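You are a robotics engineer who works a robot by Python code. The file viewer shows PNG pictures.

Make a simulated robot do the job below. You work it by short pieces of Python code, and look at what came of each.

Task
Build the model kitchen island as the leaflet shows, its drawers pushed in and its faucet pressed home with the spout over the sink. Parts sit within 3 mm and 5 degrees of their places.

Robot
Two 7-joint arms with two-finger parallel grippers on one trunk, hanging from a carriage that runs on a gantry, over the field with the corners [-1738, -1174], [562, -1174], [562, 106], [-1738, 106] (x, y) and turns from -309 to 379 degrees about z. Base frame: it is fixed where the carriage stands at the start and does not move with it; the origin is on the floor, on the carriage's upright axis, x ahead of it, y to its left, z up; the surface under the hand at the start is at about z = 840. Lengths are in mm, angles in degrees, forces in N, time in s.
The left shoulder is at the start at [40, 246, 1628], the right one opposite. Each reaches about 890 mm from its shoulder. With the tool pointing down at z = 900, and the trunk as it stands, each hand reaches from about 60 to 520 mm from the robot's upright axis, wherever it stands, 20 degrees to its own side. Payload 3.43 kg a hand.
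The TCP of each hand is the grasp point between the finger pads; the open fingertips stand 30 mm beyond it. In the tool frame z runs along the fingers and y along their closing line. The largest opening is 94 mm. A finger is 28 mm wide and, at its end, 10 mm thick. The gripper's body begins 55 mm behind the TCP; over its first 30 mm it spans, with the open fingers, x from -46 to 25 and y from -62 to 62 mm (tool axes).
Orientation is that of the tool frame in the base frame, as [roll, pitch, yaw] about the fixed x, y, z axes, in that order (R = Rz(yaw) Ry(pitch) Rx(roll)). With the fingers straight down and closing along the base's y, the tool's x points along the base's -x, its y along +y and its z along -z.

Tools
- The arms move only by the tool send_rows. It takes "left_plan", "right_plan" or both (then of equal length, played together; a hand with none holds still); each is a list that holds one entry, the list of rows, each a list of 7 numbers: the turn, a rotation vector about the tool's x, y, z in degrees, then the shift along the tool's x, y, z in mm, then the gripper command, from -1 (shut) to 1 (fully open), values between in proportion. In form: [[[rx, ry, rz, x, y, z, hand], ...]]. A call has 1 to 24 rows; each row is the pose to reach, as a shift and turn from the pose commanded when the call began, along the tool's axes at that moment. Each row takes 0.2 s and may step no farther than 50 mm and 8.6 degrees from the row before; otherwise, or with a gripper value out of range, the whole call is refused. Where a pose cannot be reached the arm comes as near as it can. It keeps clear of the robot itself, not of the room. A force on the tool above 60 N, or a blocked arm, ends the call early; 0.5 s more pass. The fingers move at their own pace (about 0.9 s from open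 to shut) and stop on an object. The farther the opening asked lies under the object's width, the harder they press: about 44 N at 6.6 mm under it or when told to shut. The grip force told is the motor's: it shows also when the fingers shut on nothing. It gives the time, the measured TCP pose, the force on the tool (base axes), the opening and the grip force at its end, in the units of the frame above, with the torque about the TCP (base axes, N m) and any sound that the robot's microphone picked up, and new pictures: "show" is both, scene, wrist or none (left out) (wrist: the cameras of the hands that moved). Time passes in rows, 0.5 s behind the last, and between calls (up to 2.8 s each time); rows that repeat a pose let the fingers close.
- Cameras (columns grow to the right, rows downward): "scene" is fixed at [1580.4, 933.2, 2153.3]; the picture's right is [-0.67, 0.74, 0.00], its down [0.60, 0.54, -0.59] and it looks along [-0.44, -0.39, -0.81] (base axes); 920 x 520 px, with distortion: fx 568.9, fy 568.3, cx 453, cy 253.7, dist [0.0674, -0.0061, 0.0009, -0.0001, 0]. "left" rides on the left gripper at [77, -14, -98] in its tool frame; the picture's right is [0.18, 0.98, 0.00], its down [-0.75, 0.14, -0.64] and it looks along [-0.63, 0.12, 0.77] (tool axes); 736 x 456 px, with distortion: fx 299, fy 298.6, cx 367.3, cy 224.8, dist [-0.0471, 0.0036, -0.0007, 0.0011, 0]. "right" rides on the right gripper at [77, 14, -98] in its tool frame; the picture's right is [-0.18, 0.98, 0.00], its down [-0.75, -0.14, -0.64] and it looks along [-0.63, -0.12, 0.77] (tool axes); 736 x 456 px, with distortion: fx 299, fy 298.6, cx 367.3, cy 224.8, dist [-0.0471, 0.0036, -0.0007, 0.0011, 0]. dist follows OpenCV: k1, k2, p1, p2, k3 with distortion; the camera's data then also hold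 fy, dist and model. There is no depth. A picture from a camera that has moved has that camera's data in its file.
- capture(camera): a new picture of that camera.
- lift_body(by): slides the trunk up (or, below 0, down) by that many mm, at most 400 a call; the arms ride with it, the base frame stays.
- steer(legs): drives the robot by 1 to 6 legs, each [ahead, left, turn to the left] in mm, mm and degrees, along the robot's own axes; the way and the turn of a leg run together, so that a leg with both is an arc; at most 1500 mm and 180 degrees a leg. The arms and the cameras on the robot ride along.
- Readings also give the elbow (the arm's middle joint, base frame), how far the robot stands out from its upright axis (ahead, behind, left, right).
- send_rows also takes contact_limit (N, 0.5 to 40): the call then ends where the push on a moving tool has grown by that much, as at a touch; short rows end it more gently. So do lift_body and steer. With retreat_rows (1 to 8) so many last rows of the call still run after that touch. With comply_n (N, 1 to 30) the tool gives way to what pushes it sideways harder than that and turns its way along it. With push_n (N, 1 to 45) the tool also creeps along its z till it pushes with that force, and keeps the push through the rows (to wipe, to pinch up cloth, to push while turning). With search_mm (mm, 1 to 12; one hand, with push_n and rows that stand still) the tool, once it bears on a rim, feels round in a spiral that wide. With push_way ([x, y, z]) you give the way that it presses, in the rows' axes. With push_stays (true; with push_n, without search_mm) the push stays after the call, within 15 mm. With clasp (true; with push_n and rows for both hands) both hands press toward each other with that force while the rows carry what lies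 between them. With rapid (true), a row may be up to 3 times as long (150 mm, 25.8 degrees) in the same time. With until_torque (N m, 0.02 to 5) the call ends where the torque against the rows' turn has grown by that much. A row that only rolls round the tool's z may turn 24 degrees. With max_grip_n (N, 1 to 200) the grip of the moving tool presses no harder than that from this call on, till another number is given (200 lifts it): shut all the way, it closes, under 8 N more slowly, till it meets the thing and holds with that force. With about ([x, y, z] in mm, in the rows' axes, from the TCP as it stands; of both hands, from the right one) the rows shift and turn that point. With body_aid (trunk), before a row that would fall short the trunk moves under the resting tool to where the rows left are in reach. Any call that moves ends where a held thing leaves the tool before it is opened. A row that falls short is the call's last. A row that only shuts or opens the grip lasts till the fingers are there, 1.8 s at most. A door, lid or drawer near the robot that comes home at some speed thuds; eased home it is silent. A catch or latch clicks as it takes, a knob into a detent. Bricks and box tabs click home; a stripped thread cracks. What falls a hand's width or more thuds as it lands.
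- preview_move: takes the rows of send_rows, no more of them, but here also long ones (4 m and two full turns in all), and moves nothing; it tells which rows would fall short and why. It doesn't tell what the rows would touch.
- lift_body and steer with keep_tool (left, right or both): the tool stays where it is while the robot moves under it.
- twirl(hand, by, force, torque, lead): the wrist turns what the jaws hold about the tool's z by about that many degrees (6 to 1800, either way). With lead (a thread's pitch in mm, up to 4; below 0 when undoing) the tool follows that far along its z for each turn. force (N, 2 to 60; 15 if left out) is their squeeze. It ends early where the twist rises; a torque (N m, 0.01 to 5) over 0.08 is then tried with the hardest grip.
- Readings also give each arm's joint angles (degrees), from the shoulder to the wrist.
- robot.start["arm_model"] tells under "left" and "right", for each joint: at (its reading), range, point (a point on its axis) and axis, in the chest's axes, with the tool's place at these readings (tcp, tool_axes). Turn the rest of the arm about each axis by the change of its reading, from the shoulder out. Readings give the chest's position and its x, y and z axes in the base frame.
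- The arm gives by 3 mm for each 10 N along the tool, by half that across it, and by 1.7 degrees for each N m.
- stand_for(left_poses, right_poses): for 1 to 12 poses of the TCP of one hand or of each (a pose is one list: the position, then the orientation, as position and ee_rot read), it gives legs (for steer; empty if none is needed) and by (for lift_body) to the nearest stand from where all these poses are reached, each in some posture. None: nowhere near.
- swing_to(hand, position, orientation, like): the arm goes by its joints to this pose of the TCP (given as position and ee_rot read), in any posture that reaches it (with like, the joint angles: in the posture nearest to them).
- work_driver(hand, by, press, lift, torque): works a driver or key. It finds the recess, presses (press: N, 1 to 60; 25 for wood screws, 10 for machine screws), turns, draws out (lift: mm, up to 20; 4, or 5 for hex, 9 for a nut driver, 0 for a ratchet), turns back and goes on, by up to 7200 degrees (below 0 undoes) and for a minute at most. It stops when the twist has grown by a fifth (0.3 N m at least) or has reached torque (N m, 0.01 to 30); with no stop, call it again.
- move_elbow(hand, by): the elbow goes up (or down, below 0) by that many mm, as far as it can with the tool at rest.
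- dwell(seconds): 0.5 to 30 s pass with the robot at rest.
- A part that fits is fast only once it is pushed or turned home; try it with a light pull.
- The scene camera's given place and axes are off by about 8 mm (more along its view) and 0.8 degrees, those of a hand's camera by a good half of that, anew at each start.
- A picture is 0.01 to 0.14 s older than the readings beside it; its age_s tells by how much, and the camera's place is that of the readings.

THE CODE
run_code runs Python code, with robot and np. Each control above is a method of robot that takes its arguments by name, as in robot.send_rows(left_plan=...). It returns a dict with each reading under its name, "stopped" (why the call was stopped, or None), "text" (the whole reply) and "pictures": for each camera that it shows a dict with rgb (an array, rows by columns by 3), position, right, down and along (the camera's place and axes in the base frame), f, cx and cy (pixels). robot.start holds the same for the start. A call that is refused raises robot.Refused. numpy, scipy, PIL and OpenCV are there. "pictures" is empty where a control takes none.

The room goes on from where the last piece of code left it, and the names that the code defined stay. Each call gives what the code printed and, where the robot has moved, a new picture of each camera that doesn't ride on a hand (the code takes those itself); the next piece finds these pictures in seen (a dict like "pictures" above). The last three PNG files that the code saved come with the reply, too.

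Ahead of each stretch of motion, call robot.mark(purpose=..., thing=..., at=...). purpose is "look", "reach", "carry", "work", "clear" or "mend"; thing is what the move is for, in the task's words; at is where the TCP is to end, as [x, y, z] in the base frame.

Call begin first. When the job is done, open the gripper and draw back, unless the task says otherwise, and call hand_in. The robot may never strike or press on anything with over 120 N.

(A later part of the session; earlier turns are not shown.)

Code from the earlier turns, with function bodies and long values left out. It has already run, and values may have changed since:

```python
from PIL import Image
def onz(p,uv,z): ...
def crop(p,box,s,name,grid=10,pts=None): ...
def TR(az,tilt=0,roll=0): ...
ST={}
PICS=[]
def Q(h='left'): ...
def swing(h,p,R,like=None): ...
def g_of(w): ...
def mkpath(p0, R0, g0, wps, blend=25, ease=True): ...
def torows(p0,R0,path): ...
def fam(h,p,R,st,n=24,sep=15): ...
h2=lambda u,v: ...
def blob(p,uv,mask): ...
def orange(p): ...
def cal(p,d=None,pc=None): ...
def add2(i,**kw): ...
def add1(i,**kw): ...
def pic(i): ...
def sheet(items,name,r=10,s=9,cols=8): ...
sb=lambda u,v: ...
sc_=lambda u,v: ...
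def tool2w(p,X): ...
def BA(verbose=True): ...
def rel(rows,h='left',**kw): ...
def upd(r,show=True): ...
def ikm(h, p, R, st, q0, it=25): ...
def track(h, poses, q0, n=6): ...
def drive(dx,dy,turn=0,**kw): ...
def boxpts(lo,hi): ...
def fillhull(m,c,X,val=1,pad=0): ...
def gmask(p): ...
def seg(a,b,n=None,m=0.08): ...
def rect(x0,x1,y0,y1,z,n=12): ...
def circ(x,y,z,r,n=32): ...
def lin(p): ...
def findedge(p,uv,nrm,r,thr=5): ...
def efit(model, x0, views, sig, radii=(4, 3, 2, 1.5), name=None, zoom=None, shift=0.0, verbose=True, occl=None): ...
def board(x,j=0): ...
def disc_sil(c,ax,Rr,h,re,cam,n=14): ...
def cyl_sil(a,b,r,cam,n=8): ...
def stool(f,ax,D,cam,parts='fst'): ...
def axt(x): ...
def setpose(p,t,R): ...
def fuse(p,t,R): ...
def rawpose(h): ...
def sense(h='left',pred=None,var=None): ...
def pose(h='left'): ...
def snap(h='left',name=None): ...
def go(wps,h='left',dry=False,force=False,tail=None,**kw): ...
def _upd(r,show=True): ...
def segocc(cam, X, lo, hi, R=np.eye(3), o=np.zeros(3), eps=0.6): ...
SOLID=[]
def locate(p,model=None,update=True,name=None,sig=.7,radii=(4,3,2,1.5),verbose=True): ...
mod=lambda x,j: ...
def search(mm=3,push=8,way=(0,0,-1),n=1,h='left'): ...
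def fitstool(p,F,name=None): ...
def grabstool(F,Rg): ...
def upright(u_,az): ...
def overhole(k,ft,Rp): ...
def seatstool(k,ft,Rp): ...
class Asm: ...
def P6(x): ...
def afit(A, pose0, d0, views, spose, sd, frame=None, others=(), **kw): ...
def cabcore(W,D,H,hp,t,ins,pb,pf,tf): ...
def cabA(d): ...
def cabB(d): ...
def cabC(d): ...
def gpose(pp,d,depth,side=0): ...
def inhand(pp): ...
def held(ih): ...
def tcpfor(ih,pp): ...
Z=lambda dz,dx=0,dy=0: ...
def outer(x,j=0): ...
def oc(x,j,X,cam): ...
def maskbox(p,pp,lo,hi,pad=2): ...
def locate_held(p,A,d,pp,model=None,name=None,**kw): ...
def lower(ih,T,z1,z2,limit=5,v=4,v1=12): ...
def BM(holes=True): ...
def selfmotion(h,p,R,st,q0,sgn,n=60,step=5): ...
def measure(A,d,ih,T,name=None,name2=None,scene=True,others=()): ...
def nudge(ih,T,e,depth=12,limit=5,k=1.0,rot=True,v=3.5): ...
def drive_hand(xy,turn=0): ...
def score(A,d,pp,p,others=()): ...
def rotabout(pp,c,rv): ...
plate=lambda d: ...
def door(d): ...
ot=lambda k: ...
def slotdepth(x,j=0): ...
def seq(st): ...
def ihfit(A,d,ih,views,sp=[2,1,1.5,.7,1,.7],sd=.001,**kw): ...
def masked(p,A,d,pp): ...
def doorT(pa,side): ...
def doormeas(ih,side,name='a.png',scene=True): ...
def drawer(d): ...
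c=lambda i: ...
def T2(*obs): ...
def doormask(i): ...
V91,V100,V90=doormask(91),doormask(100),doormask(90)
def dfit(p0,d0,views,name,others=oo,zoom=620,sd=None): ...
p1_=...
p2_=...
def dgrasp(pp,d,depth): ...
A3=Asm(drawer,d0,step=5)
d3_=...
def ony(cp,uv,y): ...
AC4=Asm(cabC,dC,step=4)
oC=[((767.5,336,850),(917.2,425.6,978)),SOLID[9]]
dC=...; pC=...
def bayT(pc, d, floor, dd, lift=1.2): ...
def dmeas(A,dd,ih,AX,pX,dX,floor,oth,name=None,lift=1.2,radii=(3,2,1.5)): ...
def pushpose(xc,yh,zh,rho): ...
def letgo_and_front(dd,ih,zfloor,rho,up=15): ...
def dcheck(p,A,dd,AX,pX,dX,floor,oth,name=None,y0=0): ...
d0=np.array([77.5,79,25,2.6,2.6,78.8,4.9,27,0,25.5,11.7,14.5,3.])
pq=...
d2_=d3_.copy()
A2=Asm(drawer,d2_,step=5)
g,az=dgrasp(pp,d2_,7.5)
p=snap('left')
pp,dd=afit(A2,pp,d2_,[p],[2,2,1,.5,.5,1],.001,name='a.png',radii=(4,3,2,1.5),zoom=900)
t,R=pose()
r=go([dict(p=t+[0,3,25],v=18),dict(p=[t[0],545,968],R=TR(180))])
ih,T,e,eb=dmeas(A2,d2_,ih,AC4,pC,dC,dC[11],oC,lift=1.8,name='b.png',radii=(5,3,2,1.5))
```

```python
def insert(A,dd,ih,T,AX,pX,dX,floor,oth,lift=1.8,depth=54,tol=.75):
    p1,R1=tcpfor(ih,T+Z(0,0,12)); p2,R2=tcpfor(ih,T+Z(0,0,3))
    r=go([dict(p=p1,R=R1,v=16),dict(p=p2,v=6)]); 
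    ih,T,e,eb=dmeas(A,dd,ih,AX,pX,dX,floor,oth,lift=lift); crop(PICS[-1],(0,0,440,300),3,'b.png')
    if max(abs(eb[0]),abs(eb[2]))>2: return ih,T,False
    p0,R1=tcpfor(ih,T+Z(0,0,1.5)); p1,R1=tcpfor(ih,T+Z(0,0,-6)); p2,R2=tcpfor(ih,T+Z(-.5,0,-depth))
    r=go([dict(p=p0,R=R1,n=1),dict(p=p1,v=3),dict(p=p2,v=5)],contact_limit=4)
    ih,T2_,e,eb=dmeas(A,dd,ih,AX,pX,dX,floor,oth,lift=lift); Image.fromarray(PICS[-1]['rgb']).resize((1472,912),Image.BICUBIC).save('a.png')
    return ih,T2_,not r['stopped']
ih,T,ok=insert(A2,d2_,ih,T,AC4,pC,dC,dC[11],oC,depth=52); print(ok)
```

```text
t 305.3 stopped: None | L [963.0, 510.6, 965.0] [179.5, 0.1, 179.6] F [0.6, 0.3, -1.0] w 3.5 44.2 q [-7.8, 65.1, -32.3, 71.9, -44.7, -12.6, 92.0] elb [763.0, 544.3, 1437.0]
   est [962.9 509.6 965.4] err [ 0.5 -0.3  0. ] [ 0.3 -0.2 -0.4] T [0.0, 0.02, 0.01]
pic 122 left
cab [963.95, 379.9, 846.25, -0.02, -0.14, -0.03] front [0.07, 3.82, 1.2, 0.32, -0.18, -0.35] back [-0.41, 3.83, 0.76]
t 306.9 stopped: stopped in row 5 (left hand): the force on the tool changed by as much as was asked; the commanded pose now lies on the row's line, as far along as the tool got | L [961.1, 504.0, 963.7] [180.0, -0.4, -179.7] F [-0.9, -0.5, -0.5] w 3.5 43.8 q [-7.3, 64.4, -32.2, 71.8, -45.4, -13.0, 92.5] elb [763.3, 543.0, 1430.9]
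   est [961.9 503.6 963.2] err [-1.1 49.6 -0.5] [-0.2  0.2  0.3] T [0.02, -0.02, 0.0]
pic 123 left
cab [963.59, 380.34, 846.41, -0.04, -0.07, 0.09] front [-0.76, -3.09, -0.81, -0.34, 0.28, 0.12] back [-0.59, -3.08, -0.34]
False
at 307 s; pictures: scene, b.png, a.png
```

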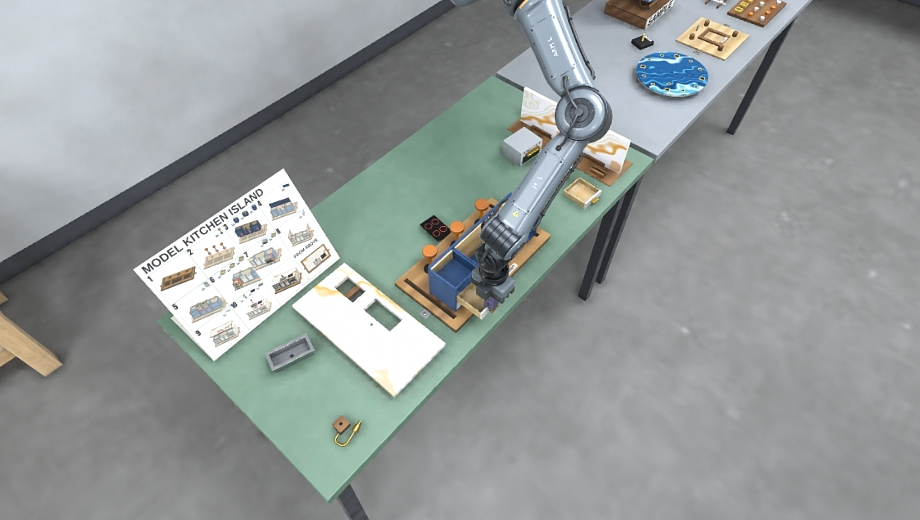

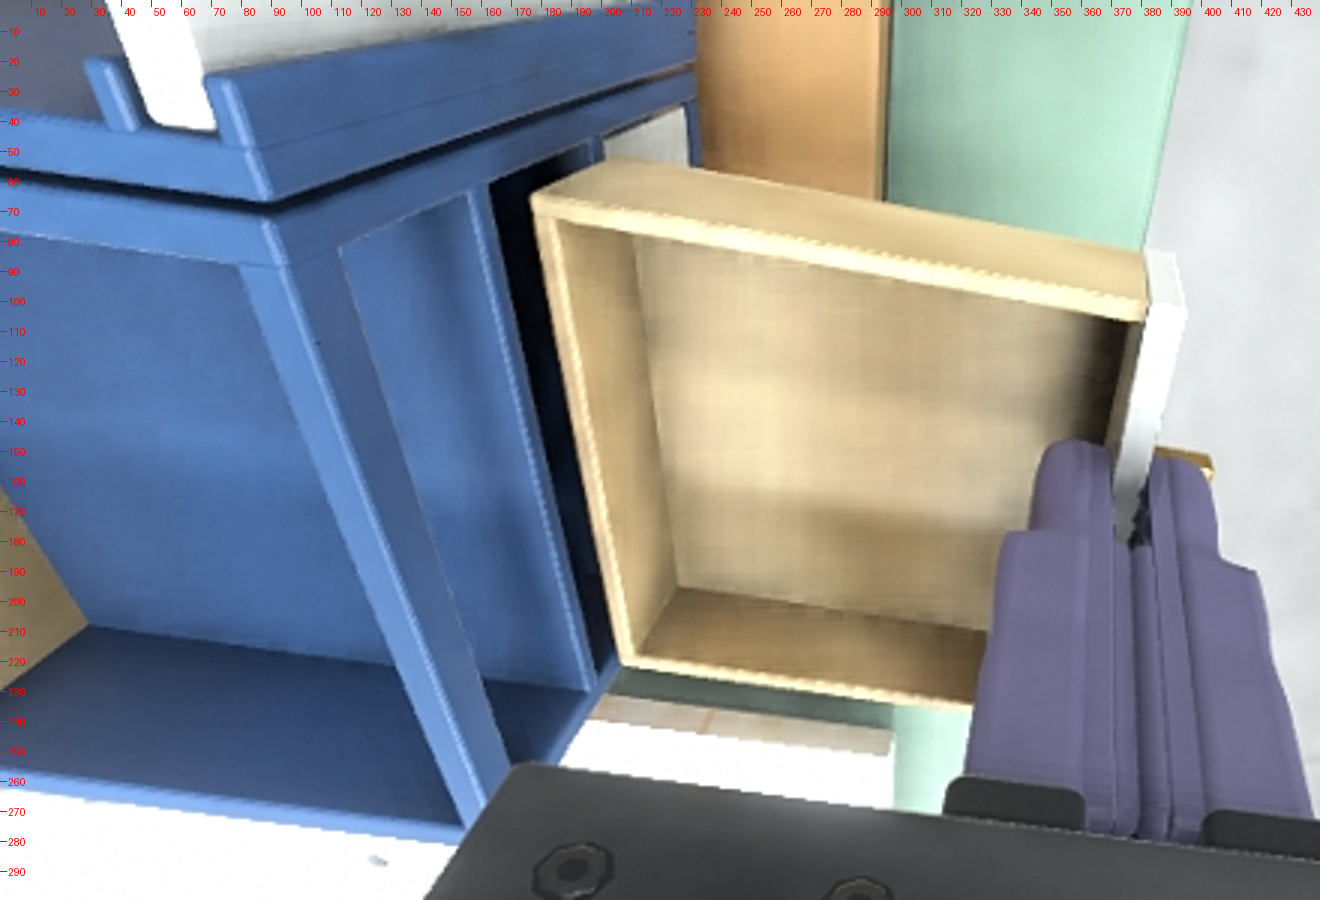

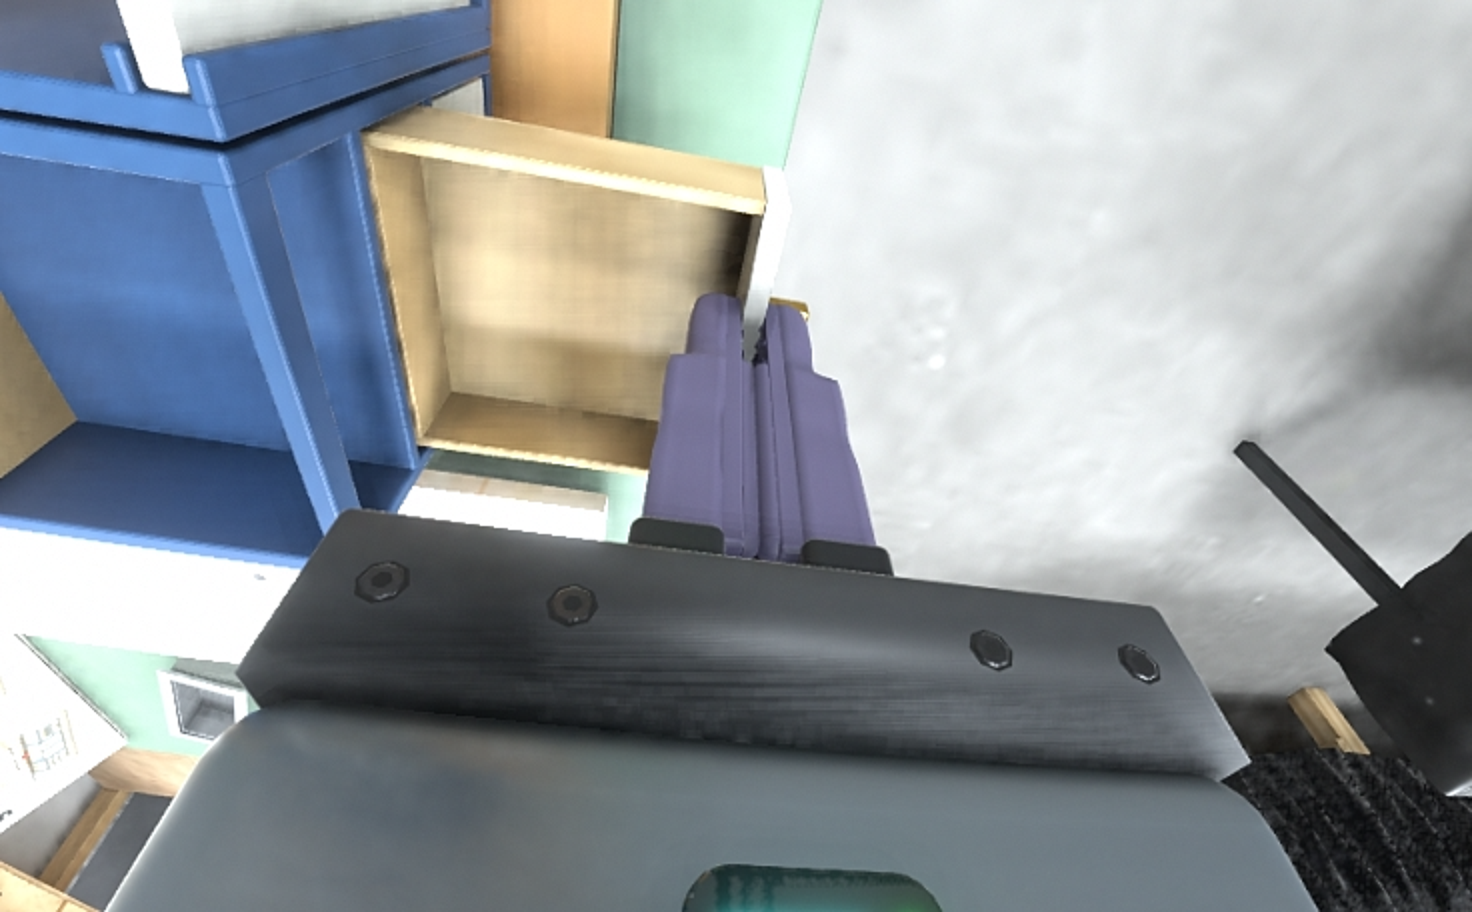

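```python
cur=held(ih); tg=cur.copy(); tg[:3]+=[0.6,-4,0.5]
p1,R1=tcpfor(ih,tg); tg[1]=T[1]-52; p2,R2=tcpfor(ih,tg)
r=go([dict(p=p1,R=R1,v=3),dict(p=p2,v=5)],contact_limit=4)
ih,T,e,eb=dmeas(A2,d2_,ih,AC4,pC,dC,dC[11],oC,lift=1.8); Image.fromarray(PICS[-1]['rgb']).resize((1472,912),Image.BICUBIC).save('a.png')
```

```text
t 309.7 stopped: None | L [963.1, 454.8, 963.3] [180.0, -0.4, -179.7] F [-0.1, -0.3, -0.9] w 3.5 43.9 q [-5.9, 62.3, -32.2, 77.3, -47.3, -19.2, 96.6] elb [763.2, 535.4, 1423.6]
   est [962.8 454.6 964.1] err [ 0.2 -0.1  0.4] [-0.  0. -0.] T [-0.01, 0.02, -0.02]
pic 124 left
cab [963.16, 379.93, 846.69, -0.17, 0.02, -0.22] front [-0.33, -51.82, 0.12, -0.17, 0.24, 0.43] back [0.26, -51.82, 0.35]
at 310 s; pictures: scene, a.png
```

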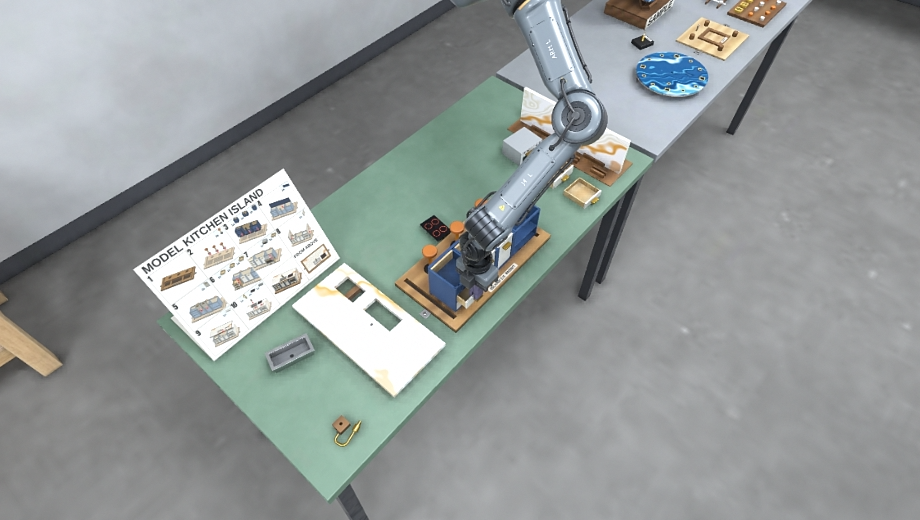

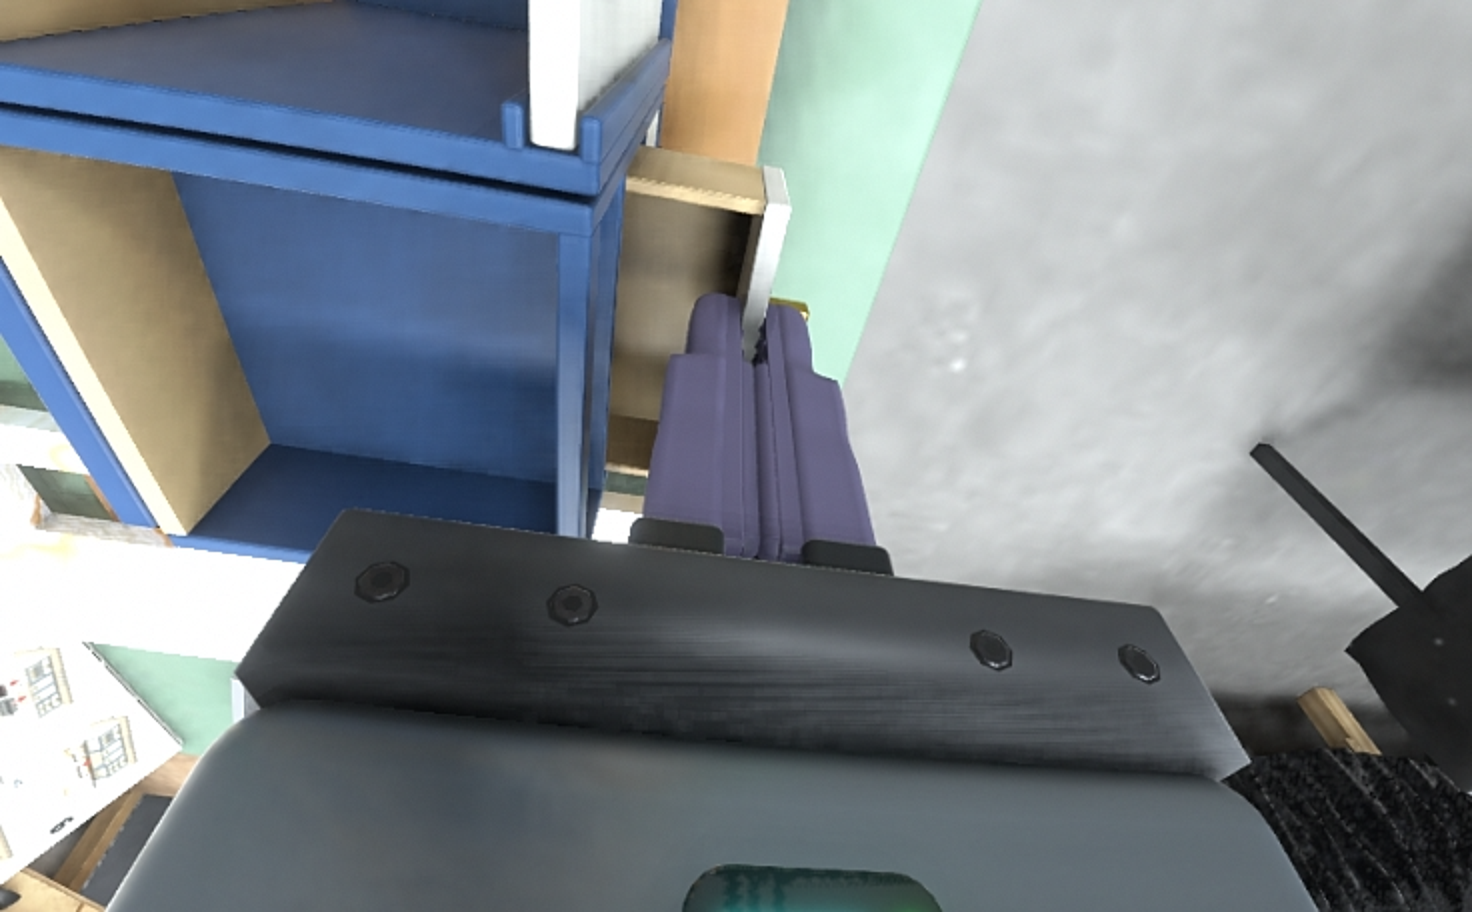

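```python
def pushhome(dd,ih,T,lift,rho=0,up=13,over=2.6):
    t,R=pose(); h=held(ih); xc=T[0]; zh=T[2]-lift+dd[11]; yh=h[1]+dd[6]+dd[10]; yend=T[1]-dd[1]+dd[10]-over
    pp_,Rp=pushpose(xc,yh+6,zh,rho); pe,_=pushpose(xc,yend,zh,rho); print(pp_,pe)
    robot.mark(purpose='work',thing='drawer',at=[float(x) for x in pe])
    r=go([dict(p=t,g=g_of(12),n=1.8),dict(p=t+[0,1,up],v=12),dict(p=[pp_[0],pp_[1]+2,t[2]+up-1],R=Rp,g=-1,v=16),dict(p=pp_,v=14)])
    r=go([dict(p=pe+[0,10,0],v=5),dict(p=pe,v=2.5)],contact_limit=3)
    return snap('left','a.png')
p=pushhome(d2_,ih,T,1.8)
```

```text
[963.7 486.3 950.8] [963.7 445.6 950.8]
t 311.9 stopped: None | L [963.5, 487.8, 950.3] [-179.8, -0.1, -179.8] F [0.5, 0.5, -0.3] w 0.0 34.0 q [-6.0, 61.8, -32.4, 70.7, -45.1, -14.8, 91.5] elb [765.1, 533.3, 1420.1]
   est [963.8 487.  951. ] err [0.1 0.6 0.2] [-0.2  0.   0.2] T [0.03, 0.0, -0.02]
t 314.6 stopped: None | L [963.1, 447.1, 949.0] [-179.8, 0.0, -179.8] F [-0.7, -0.1, -0.6] w 0.0 33.8 q [-4.8, 59.6, -32.6, 74.8, -46.4, -20.1, 94.5] elb [764.6, 526.5, 1409.2]
   est [963.9 446.2 950.2] err [ 0.2  0.6 -0.6] [ 0.  0. -0.] T [0.02, 0.01, 0.04]
pic 125 left
at 315 s; pictures: scene, a.png
```

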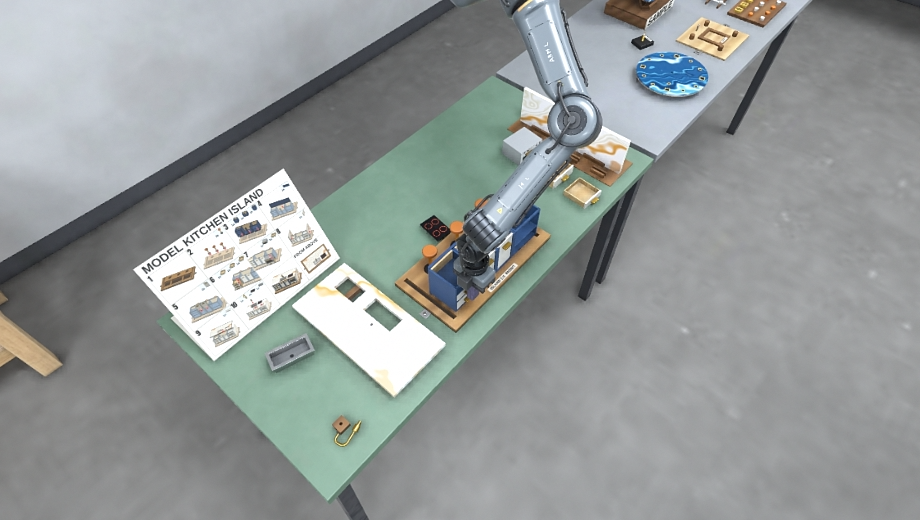

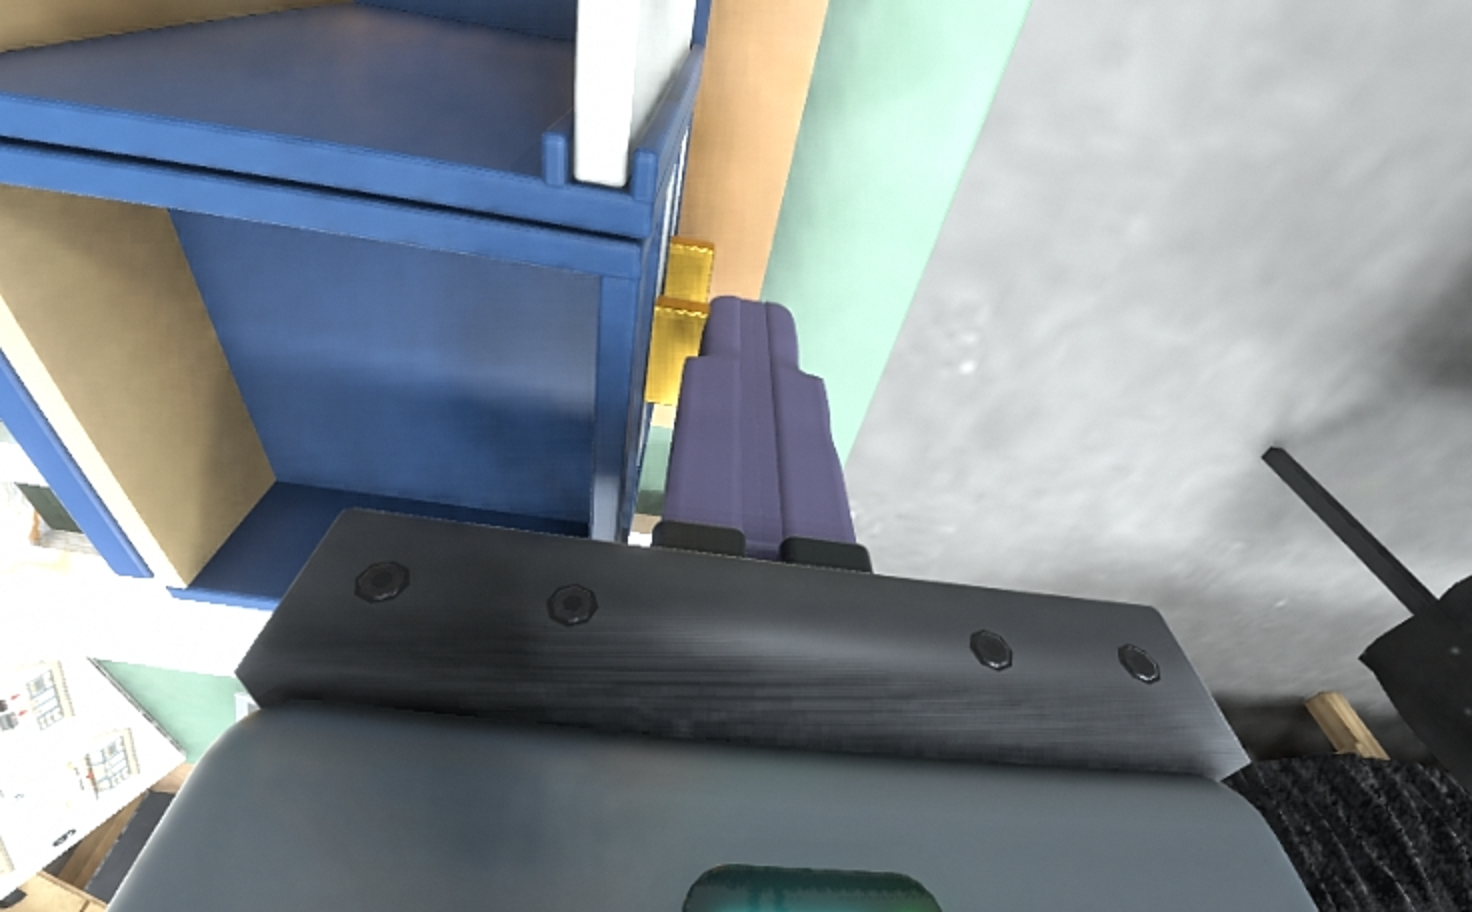

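```python
crop(p,(300,90,400,220),9,'a.png')
pc,_=afit(AC4,pC,dC,[p],[1.5,1.5,1.5,.08,.08,.3],.001,others=oC+[((924,400,870),(1002,425,944))],radii=(4,3,2,1.5),verbose=False); print(pc, 'face',pc[1]+dC[1]/2)
cp=cal(p)
for uv,z in [((653,307),930.6),((646,400),930.6),((669,244),893.2),((714,249),893.2),((707,315),930.6)]: print(onz(cp,h2(*uv),z+pc[2]-846.7).round(1))
```

```text
[963.2 380.4 846.5  -0.2  -0.1  -0. ] face 425.1907499042523
[950.8 424.3 930.4]
[975.5 425.1 930.4]
[951.3 424.3 893. ]
[950.4 436.2 893. ]
[950.6 436.  930.4]
at 315 s; pictures: a.png
```

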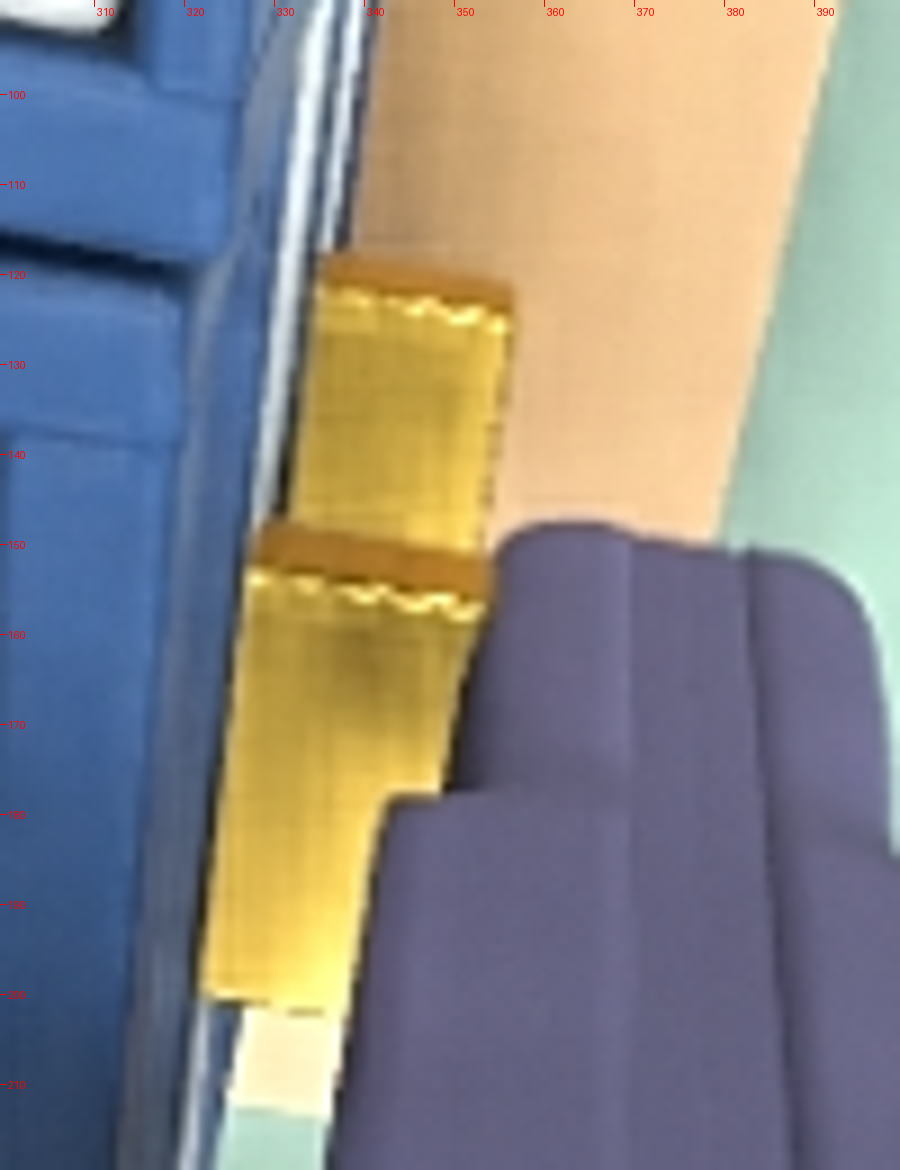

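```python
robot.mark(purpose='clear',thing='drawer',at=[960,490,950])
t,R=pose()
r=go([dict(p=t+[0,14,0],v=12),dict(p=[960,492,950],R=TR(177),g=g_of(22))])
d1_=d3_.copy(); d1_[[2,7,11]]=[19.6,21.6,12.5]; A1=Asm(drawer,d1_,step=5)
p1_[2]=840; g,az=dgrasp(p1_,d1_,6); print(g,az)
robot.mark(purpose='reach',thing='drawer',at=[float(x) for x in g])
drive_hand((g[0]+3,g[1]+8))
r=go([dict(p=g+[0,0,22],R=TR(az),v=18)])
p=snap('left','a.png')
pq,d1_=afit(A1,p1_*[1,1,1,0,0,1],d1_,[p,PICS[99],V91],[1,1,.3,.05,.05,1],[.01,.01,1,.01,.01,.01,.01,1,.01,.01,.01,2,.01],radii=(3,2,1.5,1.2),shift=.6)
pp,dd=afit(A1,pq*[1,1,1,0,0,1],d1_,[p],[2,2,1,.05,.05,1],.001,name='b.png',radii=(3,2,1.5),zoom=900)
```

```text
t 315.9 stopped: None | L [960.0, 491.8, 950.1] [179.9, 0.2, 176.8] F [0.1, -0.1, 0.1] w 22.4 0.1 q [-7.0, 62.4, -32.7, 71.4, -44.0, -14.6, 88.6] elb [763.2, 537.3, 1421.2]
   est [959.9 491.3 950.7] err [-0.1 -0.7  0.7] [ 0.1 -0.2 -0.1] T [-0.01, 0.01, -0.07]
[422.  467.4 884.3] 176.69350333914528
   new stand [ 2.2 28.6]
t 319.2 stopped: None | L [419.3, 474.9, 951.7] [179.9, 0.1, 177.2] F [0.2, -0.6, 0.5] w 22.4 0.1 q [-7.0, 62.4, -32.7, 71.4, -44.0, -14.6, 88.6] elb [224.0, 517.4, 1423.2]
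   stand [   0.2   28.4  -19.7 1594.5]
t 320.6 stopped: None | L [422.4, 469.3, 906.0] [-180.0, 0.1, 176.6] F [-0.4, -0.9, -0.3] w 22.4 0.0 q [-1.0, 54.6, -36.1, 59.5, -41.9, -14.3, 80.9] elb [229.0, 491.4, 1385.6]
   est [422.1 468.3 906.4] err [0.1 0.9 0.1] [-0.  -0.1 -0.1] T [0.02, -0.02, 0.02]
pic 126 left
fit [421.11, 464.86, 839.66, -0.0, -0.03, -3.34, 77.56, 79.05, 19.73, 2.71, 2.72, 78.78, 4.91, 22.19, -0.0, 25.75, 11.74, 11.6, 3.0]
sd  [0.2, 0.16, 0.26, 0.05, 0.06, 0.04, 0.01, 0.01, 0.13, 0.01, 0.01, 0.01, 0.01, 0.26, 0.01, 0.01, 0.01, 0.3, 0.01]
views [(170, 0.18, [-0.0, 0.1, 0.1]), (212, 0.16, [0.4, 0.0, -0.7]), (143, 0.27, [-0.3, -0.3, -0.1])]
fit [421.07, 464.98, 839.79, -0.02, -0.01, -3.34, 77.56, 79.05, 19.73, 2.71, 2.72, 78.78, 4.91, 22.19, -0.0, 25.75, 11.74, 11.6, 3.0]
sd  [0.06, 0.04, 0.12, 0.05, 0.05, 0.06, 0.0, 0.0, 0.0, 0.0, 0.0, 0.0, 0.0, 0.0, 0.0, 0.0, 0.0, 0.0, 0.0]
views [(172, 0.19, [-0.0, 0.0, 0.0])]
at 321 s; pictures: scene, a.png, b.png
```

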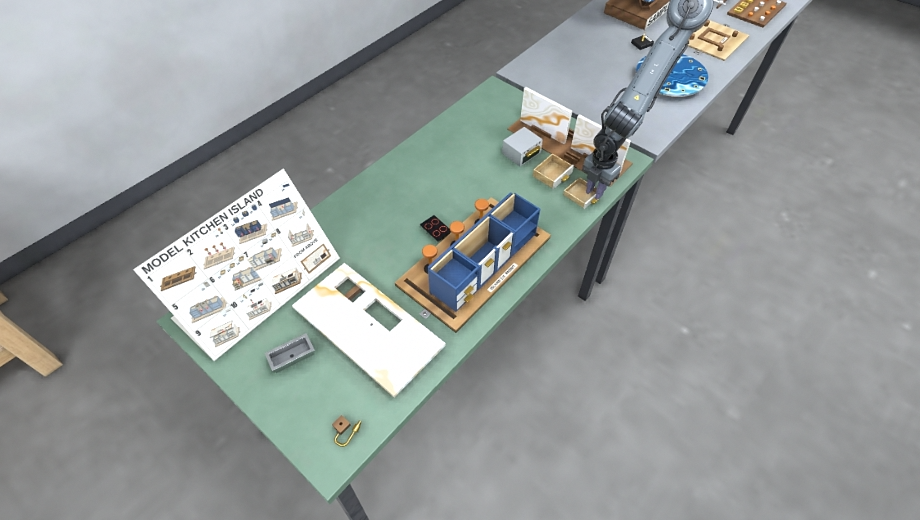

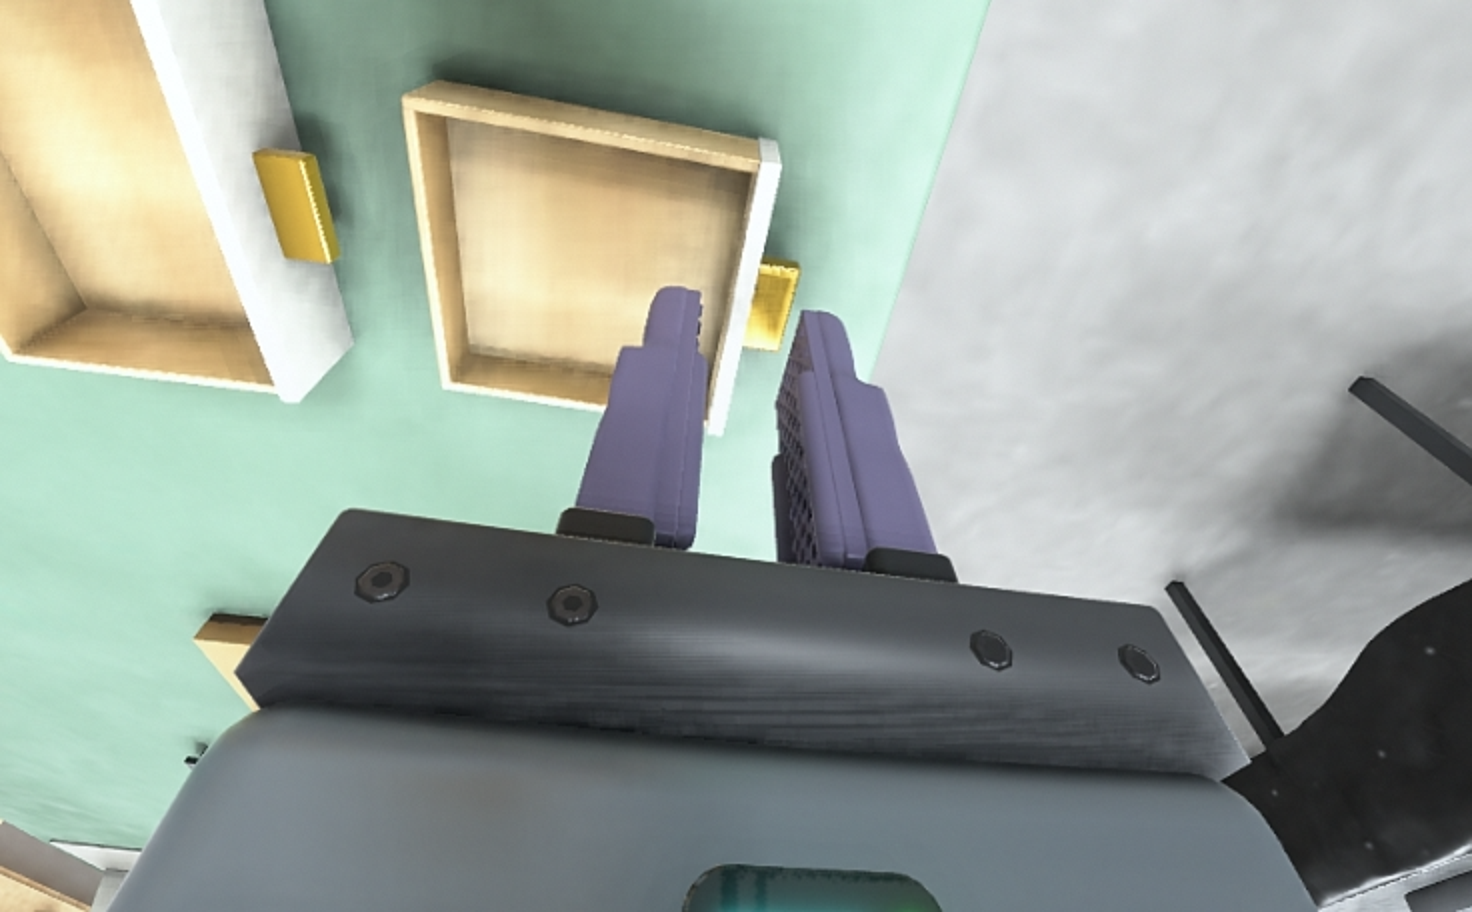

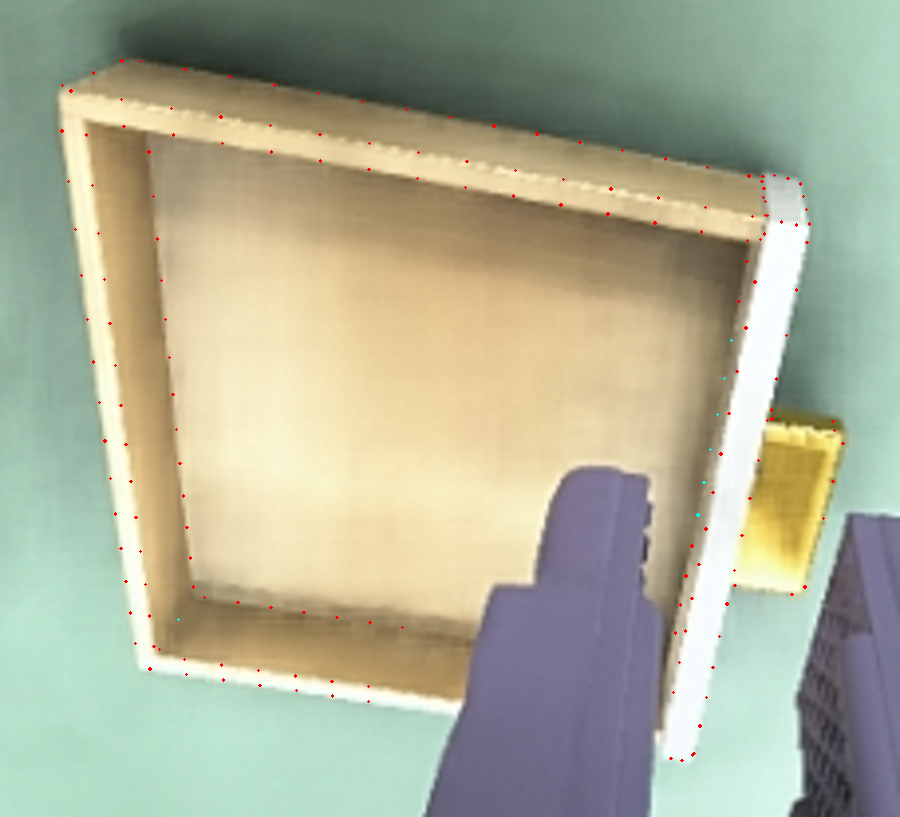

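```python
g,az=dgrasp(pp,d1_,6.8); print(g,az)
r=go([dict(p=g,R=TR(az),v=9)],contact_limit=6)
assert not r['stopped']
rel([[0,0,0,0,0,0,-1]]); assert 2.5<ST['left_gripper_width']<5.5
p=snap('left')
pp,dd=afit(A1,pp,d1_,[p],[2,2,1,.5,.5,1],.001,radii=(4,3,2,1.5)); ih=inhand(pp); print(ih[0])
robot.mark(purpose='carry',thing='drawer',at=[963,455,993])
t,R=pose()
r=go([dict(p=t+[0,3,25],v=18),dict(p=[t[0],545,996],R=TR(180))])
assert not r['stopped']
drive_hand((963,545))
oC2=oC+[((924,400,870),(1002,425,944))]
ih,T,e,eb=dmeas(A1,d1_,ih,AC4,pC,dC,dC[13],oC2,lift=1.8,name='b.png',radii=(5,3,2,1.5))
p1,R1=tcpfor(ih,T+Z(0,0,12)); p2,R2=tcpfor(ih,T+Z(0,0,3))
r=go([dict(p=p1,R=R1,v=16),dict(p=p2,v=6)])
ih,T,e,eb=dmeas(A1,d1_,ih,AC4,pC,dC,dC[13],oC2,lift=1.8,name='a.png')
```

```text
[421.2 467.4 883.9] 176.66292928764219
t 322.2 stopped: None | L [421.8, 468.6, 884.4] [-180.0, 0.0, 176.7] F [0.8, 0.3, 2.4] w 22.4 0.7 q [1.8, 50.8, -37.7, 52.3, -40.4, -13.0, 77.0] elb [234.7, 471.1, 1367.3]
   est [422.  468.2 884.3] err [0.8 0.8 0.4] [ 0.  -0.1  0. ] T [0.01, 0.02, -0.01]
t 323.7 stopped: None | L [420.3, 467.3, 884.1] [-179.9, 0.1, 176.6] F [-0.2, -0.7, 2.0] w 3.6 44.4 q [1.5, 51.0, -37.6, 52.7, -40.4, -13.0, 77.2] elb [229.4, 471.6, 1364.4]
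    left_mean force : [0.38, -0.18, 2.27]
   T [0.01, 0.06, -0.03]
pic 127 left
fit [420.89, 463.88, 839.81, -1.17, -0.08, -3.34, 77.56, 79.05, 19.73, 2.71, 2.72, 78.78, 4.91, 22.19, -0.0, 25.75, 11.74, 11.6, 3.0]
sd  [0.08, 0.06, 0.22, 0.19, 0.09, 0.07, 0.0, 0.0, 0.0, 0.0, 0.0, 0.0, 0.0, 0.0, 0.0, 0.0, 0.0, 0.0, 0.0]
views [(148, 0.22, [-0.0, -0.0, 0.0])]
[-0.1 -2.7 44.9]
t 326.0 stopped: None | L [421.8, 545.6, 997.8] [179.8, -0.1, 179.9] F [-0.2, 0.1, -0.1] w 3.6 44.0 q [-14.2, 70.9, -27.1, 71.5, -45.0, -6.0, 91.0] elb [222.1, 547.9, 1465.5]
   est [422.3 544.6 997.3] err [ 1.3 -0.4  1.3] [ 0.1  0.1 -0.1] T [-0.02, 0.0, 0.0]
   new stand [540.6  28.8]
t 329.4 stopped: None | L [973.3, 544.0, 996.9] [179.9, 0.0, -179.7] F [0.5, 0.2, -1.3] w 3.6 44.3 q [-14.3, 70.9, -27.1, 71.6, -45.0, -6.0, 91.0] elb [770.7, 541.1, 1465.7]
   stand [ 554.    23.6  -19.2 1595.2]
pic 128 left
cab [963.3, 379.97, 846.74, -0.11, -0.08, 0.39] front [11.24, 37.21, 3.62, -0.35, -0.13, -0.08] back [11.13, 37.21, 4.1]
t 331.4 stopped: None | L [960.7, 508.1, 993.6] [179.4, -0.4, -179.7] F [0.6, -0.1, 0.4] w 3.6 44.1 q [-16.3, 70.8, -26.6, 78.6, -44.5, -11.0, 95.7] elb [770.7, 545.6, 1470.2]
   est [961.7 508.3 994. ] err [-0.6 -0.9  0.2] [ 0.1  0.3 -0.1] T [0.01, -0.01, 0.02]
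pic 129 left
cab [962.86, 380.55, 845.53, -0.14, -0.16, 0.32] front [-0.31, 1.56, 1.41, 0.05, 0.2, -0.02] back [-0.34, 1.56, 1.34]
at 331 s; pictures: scene, b.png, a.png
```

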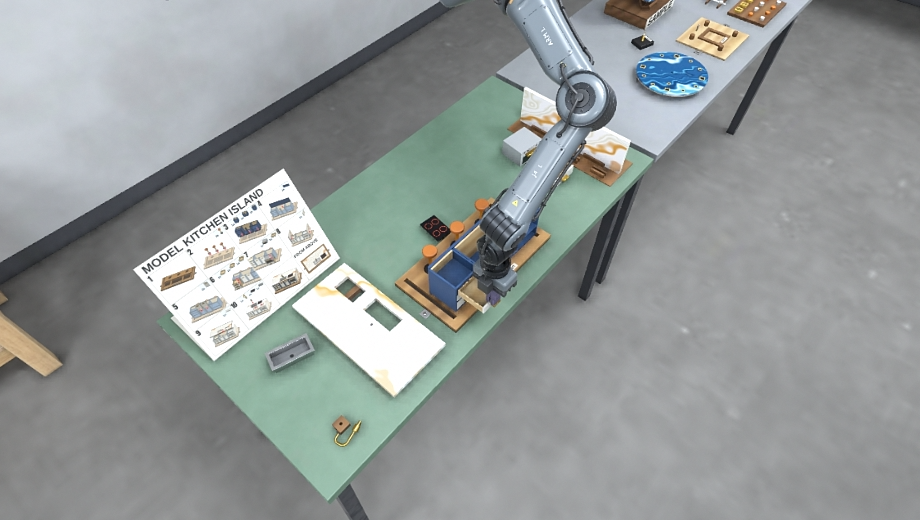

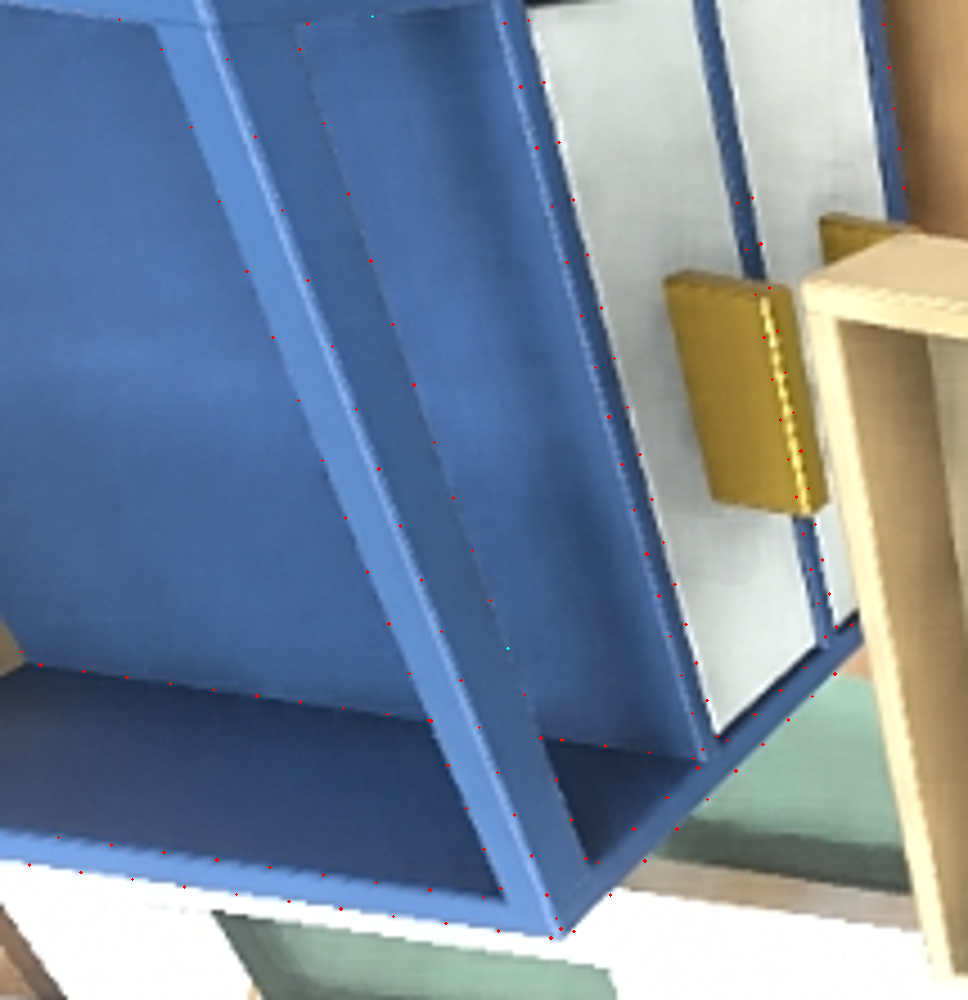

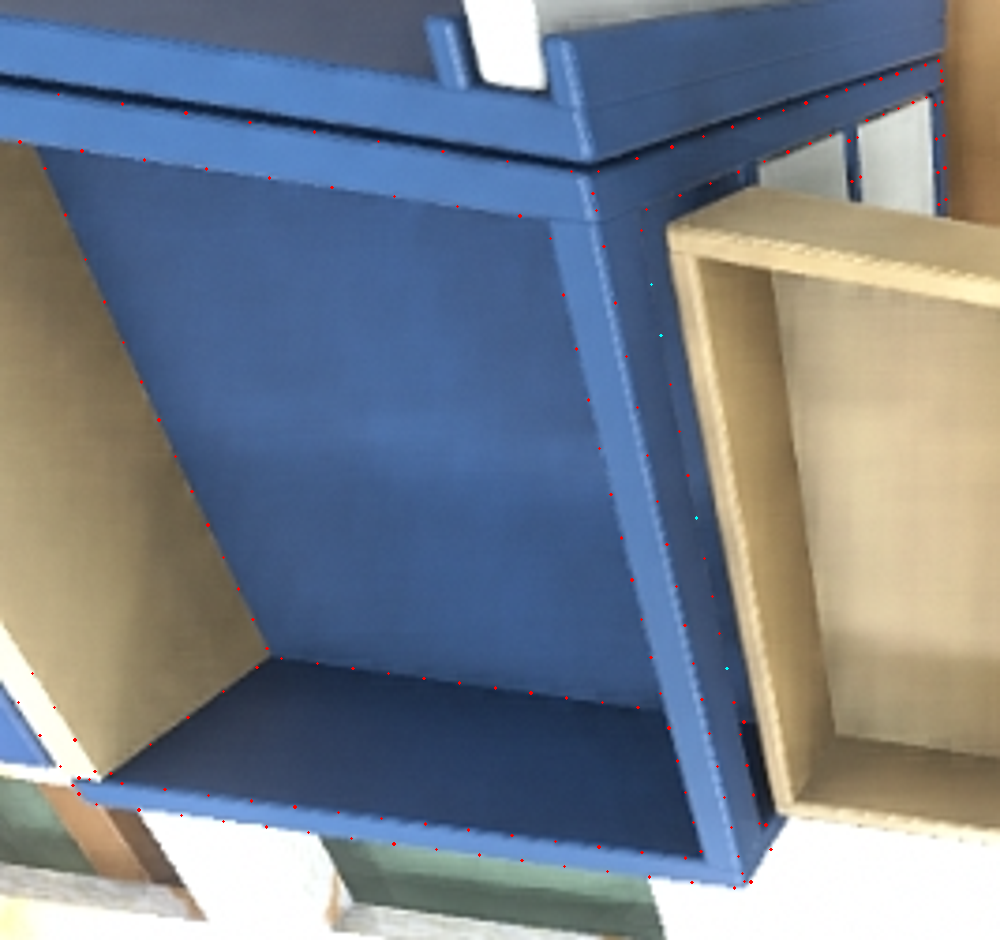

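```python
cur=held(ih); tg=cur.copy(); tg[:3]+=[0.35,-.3,-.9]; p0,R1=tcpfor(ih,tg); tg[1]=T[1]-6
p1,R1=tcpfor(ih,tg); tg[1]=T[1]-54; tg[0]+=.2; tg[2]-=.3; p2,R2=tcpfor(ih,tg)
r=go([dict(p=p0,R=R1,n=1),dict(p=p1,v=3),dict(p=p2,v=5)],contact_limit=4)
ih,T,e,eb=dmeas(A1,d1_,ih,AC4,pC,dC,dC[13],oC2,lift=1.8); Image.fromarray(PICS[-1]['rgb']).resize((1472,912),Image.BICUBIC).save('b.png')
if not r['stopped']:
    p=pushhome(d1_,ih,T,1.8,up=12)
```

```text
t 334.9 stopped: None | L [961.6, 453.3, 991.7] [179.5, -0.3, -179.7] F [-0.1, 0.5, 0.5] w 3.6 44.4 q [-13.8, 67.8, -26.9, 84.4, -47.1, -18.3, 99.7] elb [768.7, 536.4, 1447.6]
   est [962.2 453.4 992.5] err [-0.   0.7 -0.3] [-0.1 -0.1  0.1] T [-0.02, -0.01, 0.0]
pic 130 left
cab [960.97, 380.87, 847.22, -0.45, 0.57, -0.28] front [-0.34, -54.29, -1.0, -0.08, -0.09, 0.61] back [0.5, -54.29, -0.89]
[962.6 485.4 980.3] [962.6 447.1 980.3]
t 337.2 stopped: None | L [962.4, 483.9, 980.0] [179.9, 0.0, -179.6] F [0.1, -1.0, -0.1] w 0.0 34.4 q [-14.2, 67.4, -27.2, 78.3, -44.7, -13.9, 94.8] elb [767.2, 538.0, 1449.5]
   est [962.7 485.2 980.4] err [ 0.1 -0.2  0.1] [ 0.2 -0.   0.3] T [0.02, -0.02, 0.03]
t 340.1 stopped: None | L [963.9, 446.8, 980.5] [179.9, 0.0, -179.6] F [-0.3, 0.2, -0.7] w 0.0 33.7 q [-12.5, 65.4, -27.4, 82.3, -46.6, -19.0, 97.7] elb [766.3, 526.5, 1437.5]
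   est [963.3 447.  980.5] err [ 0.7 -0.1  0.2] [-0.   0.1  0. ] T [0.0, 0.03, 0.01]
pic 131 left
at 340 s; pictures: scene, b.png, a.png
```

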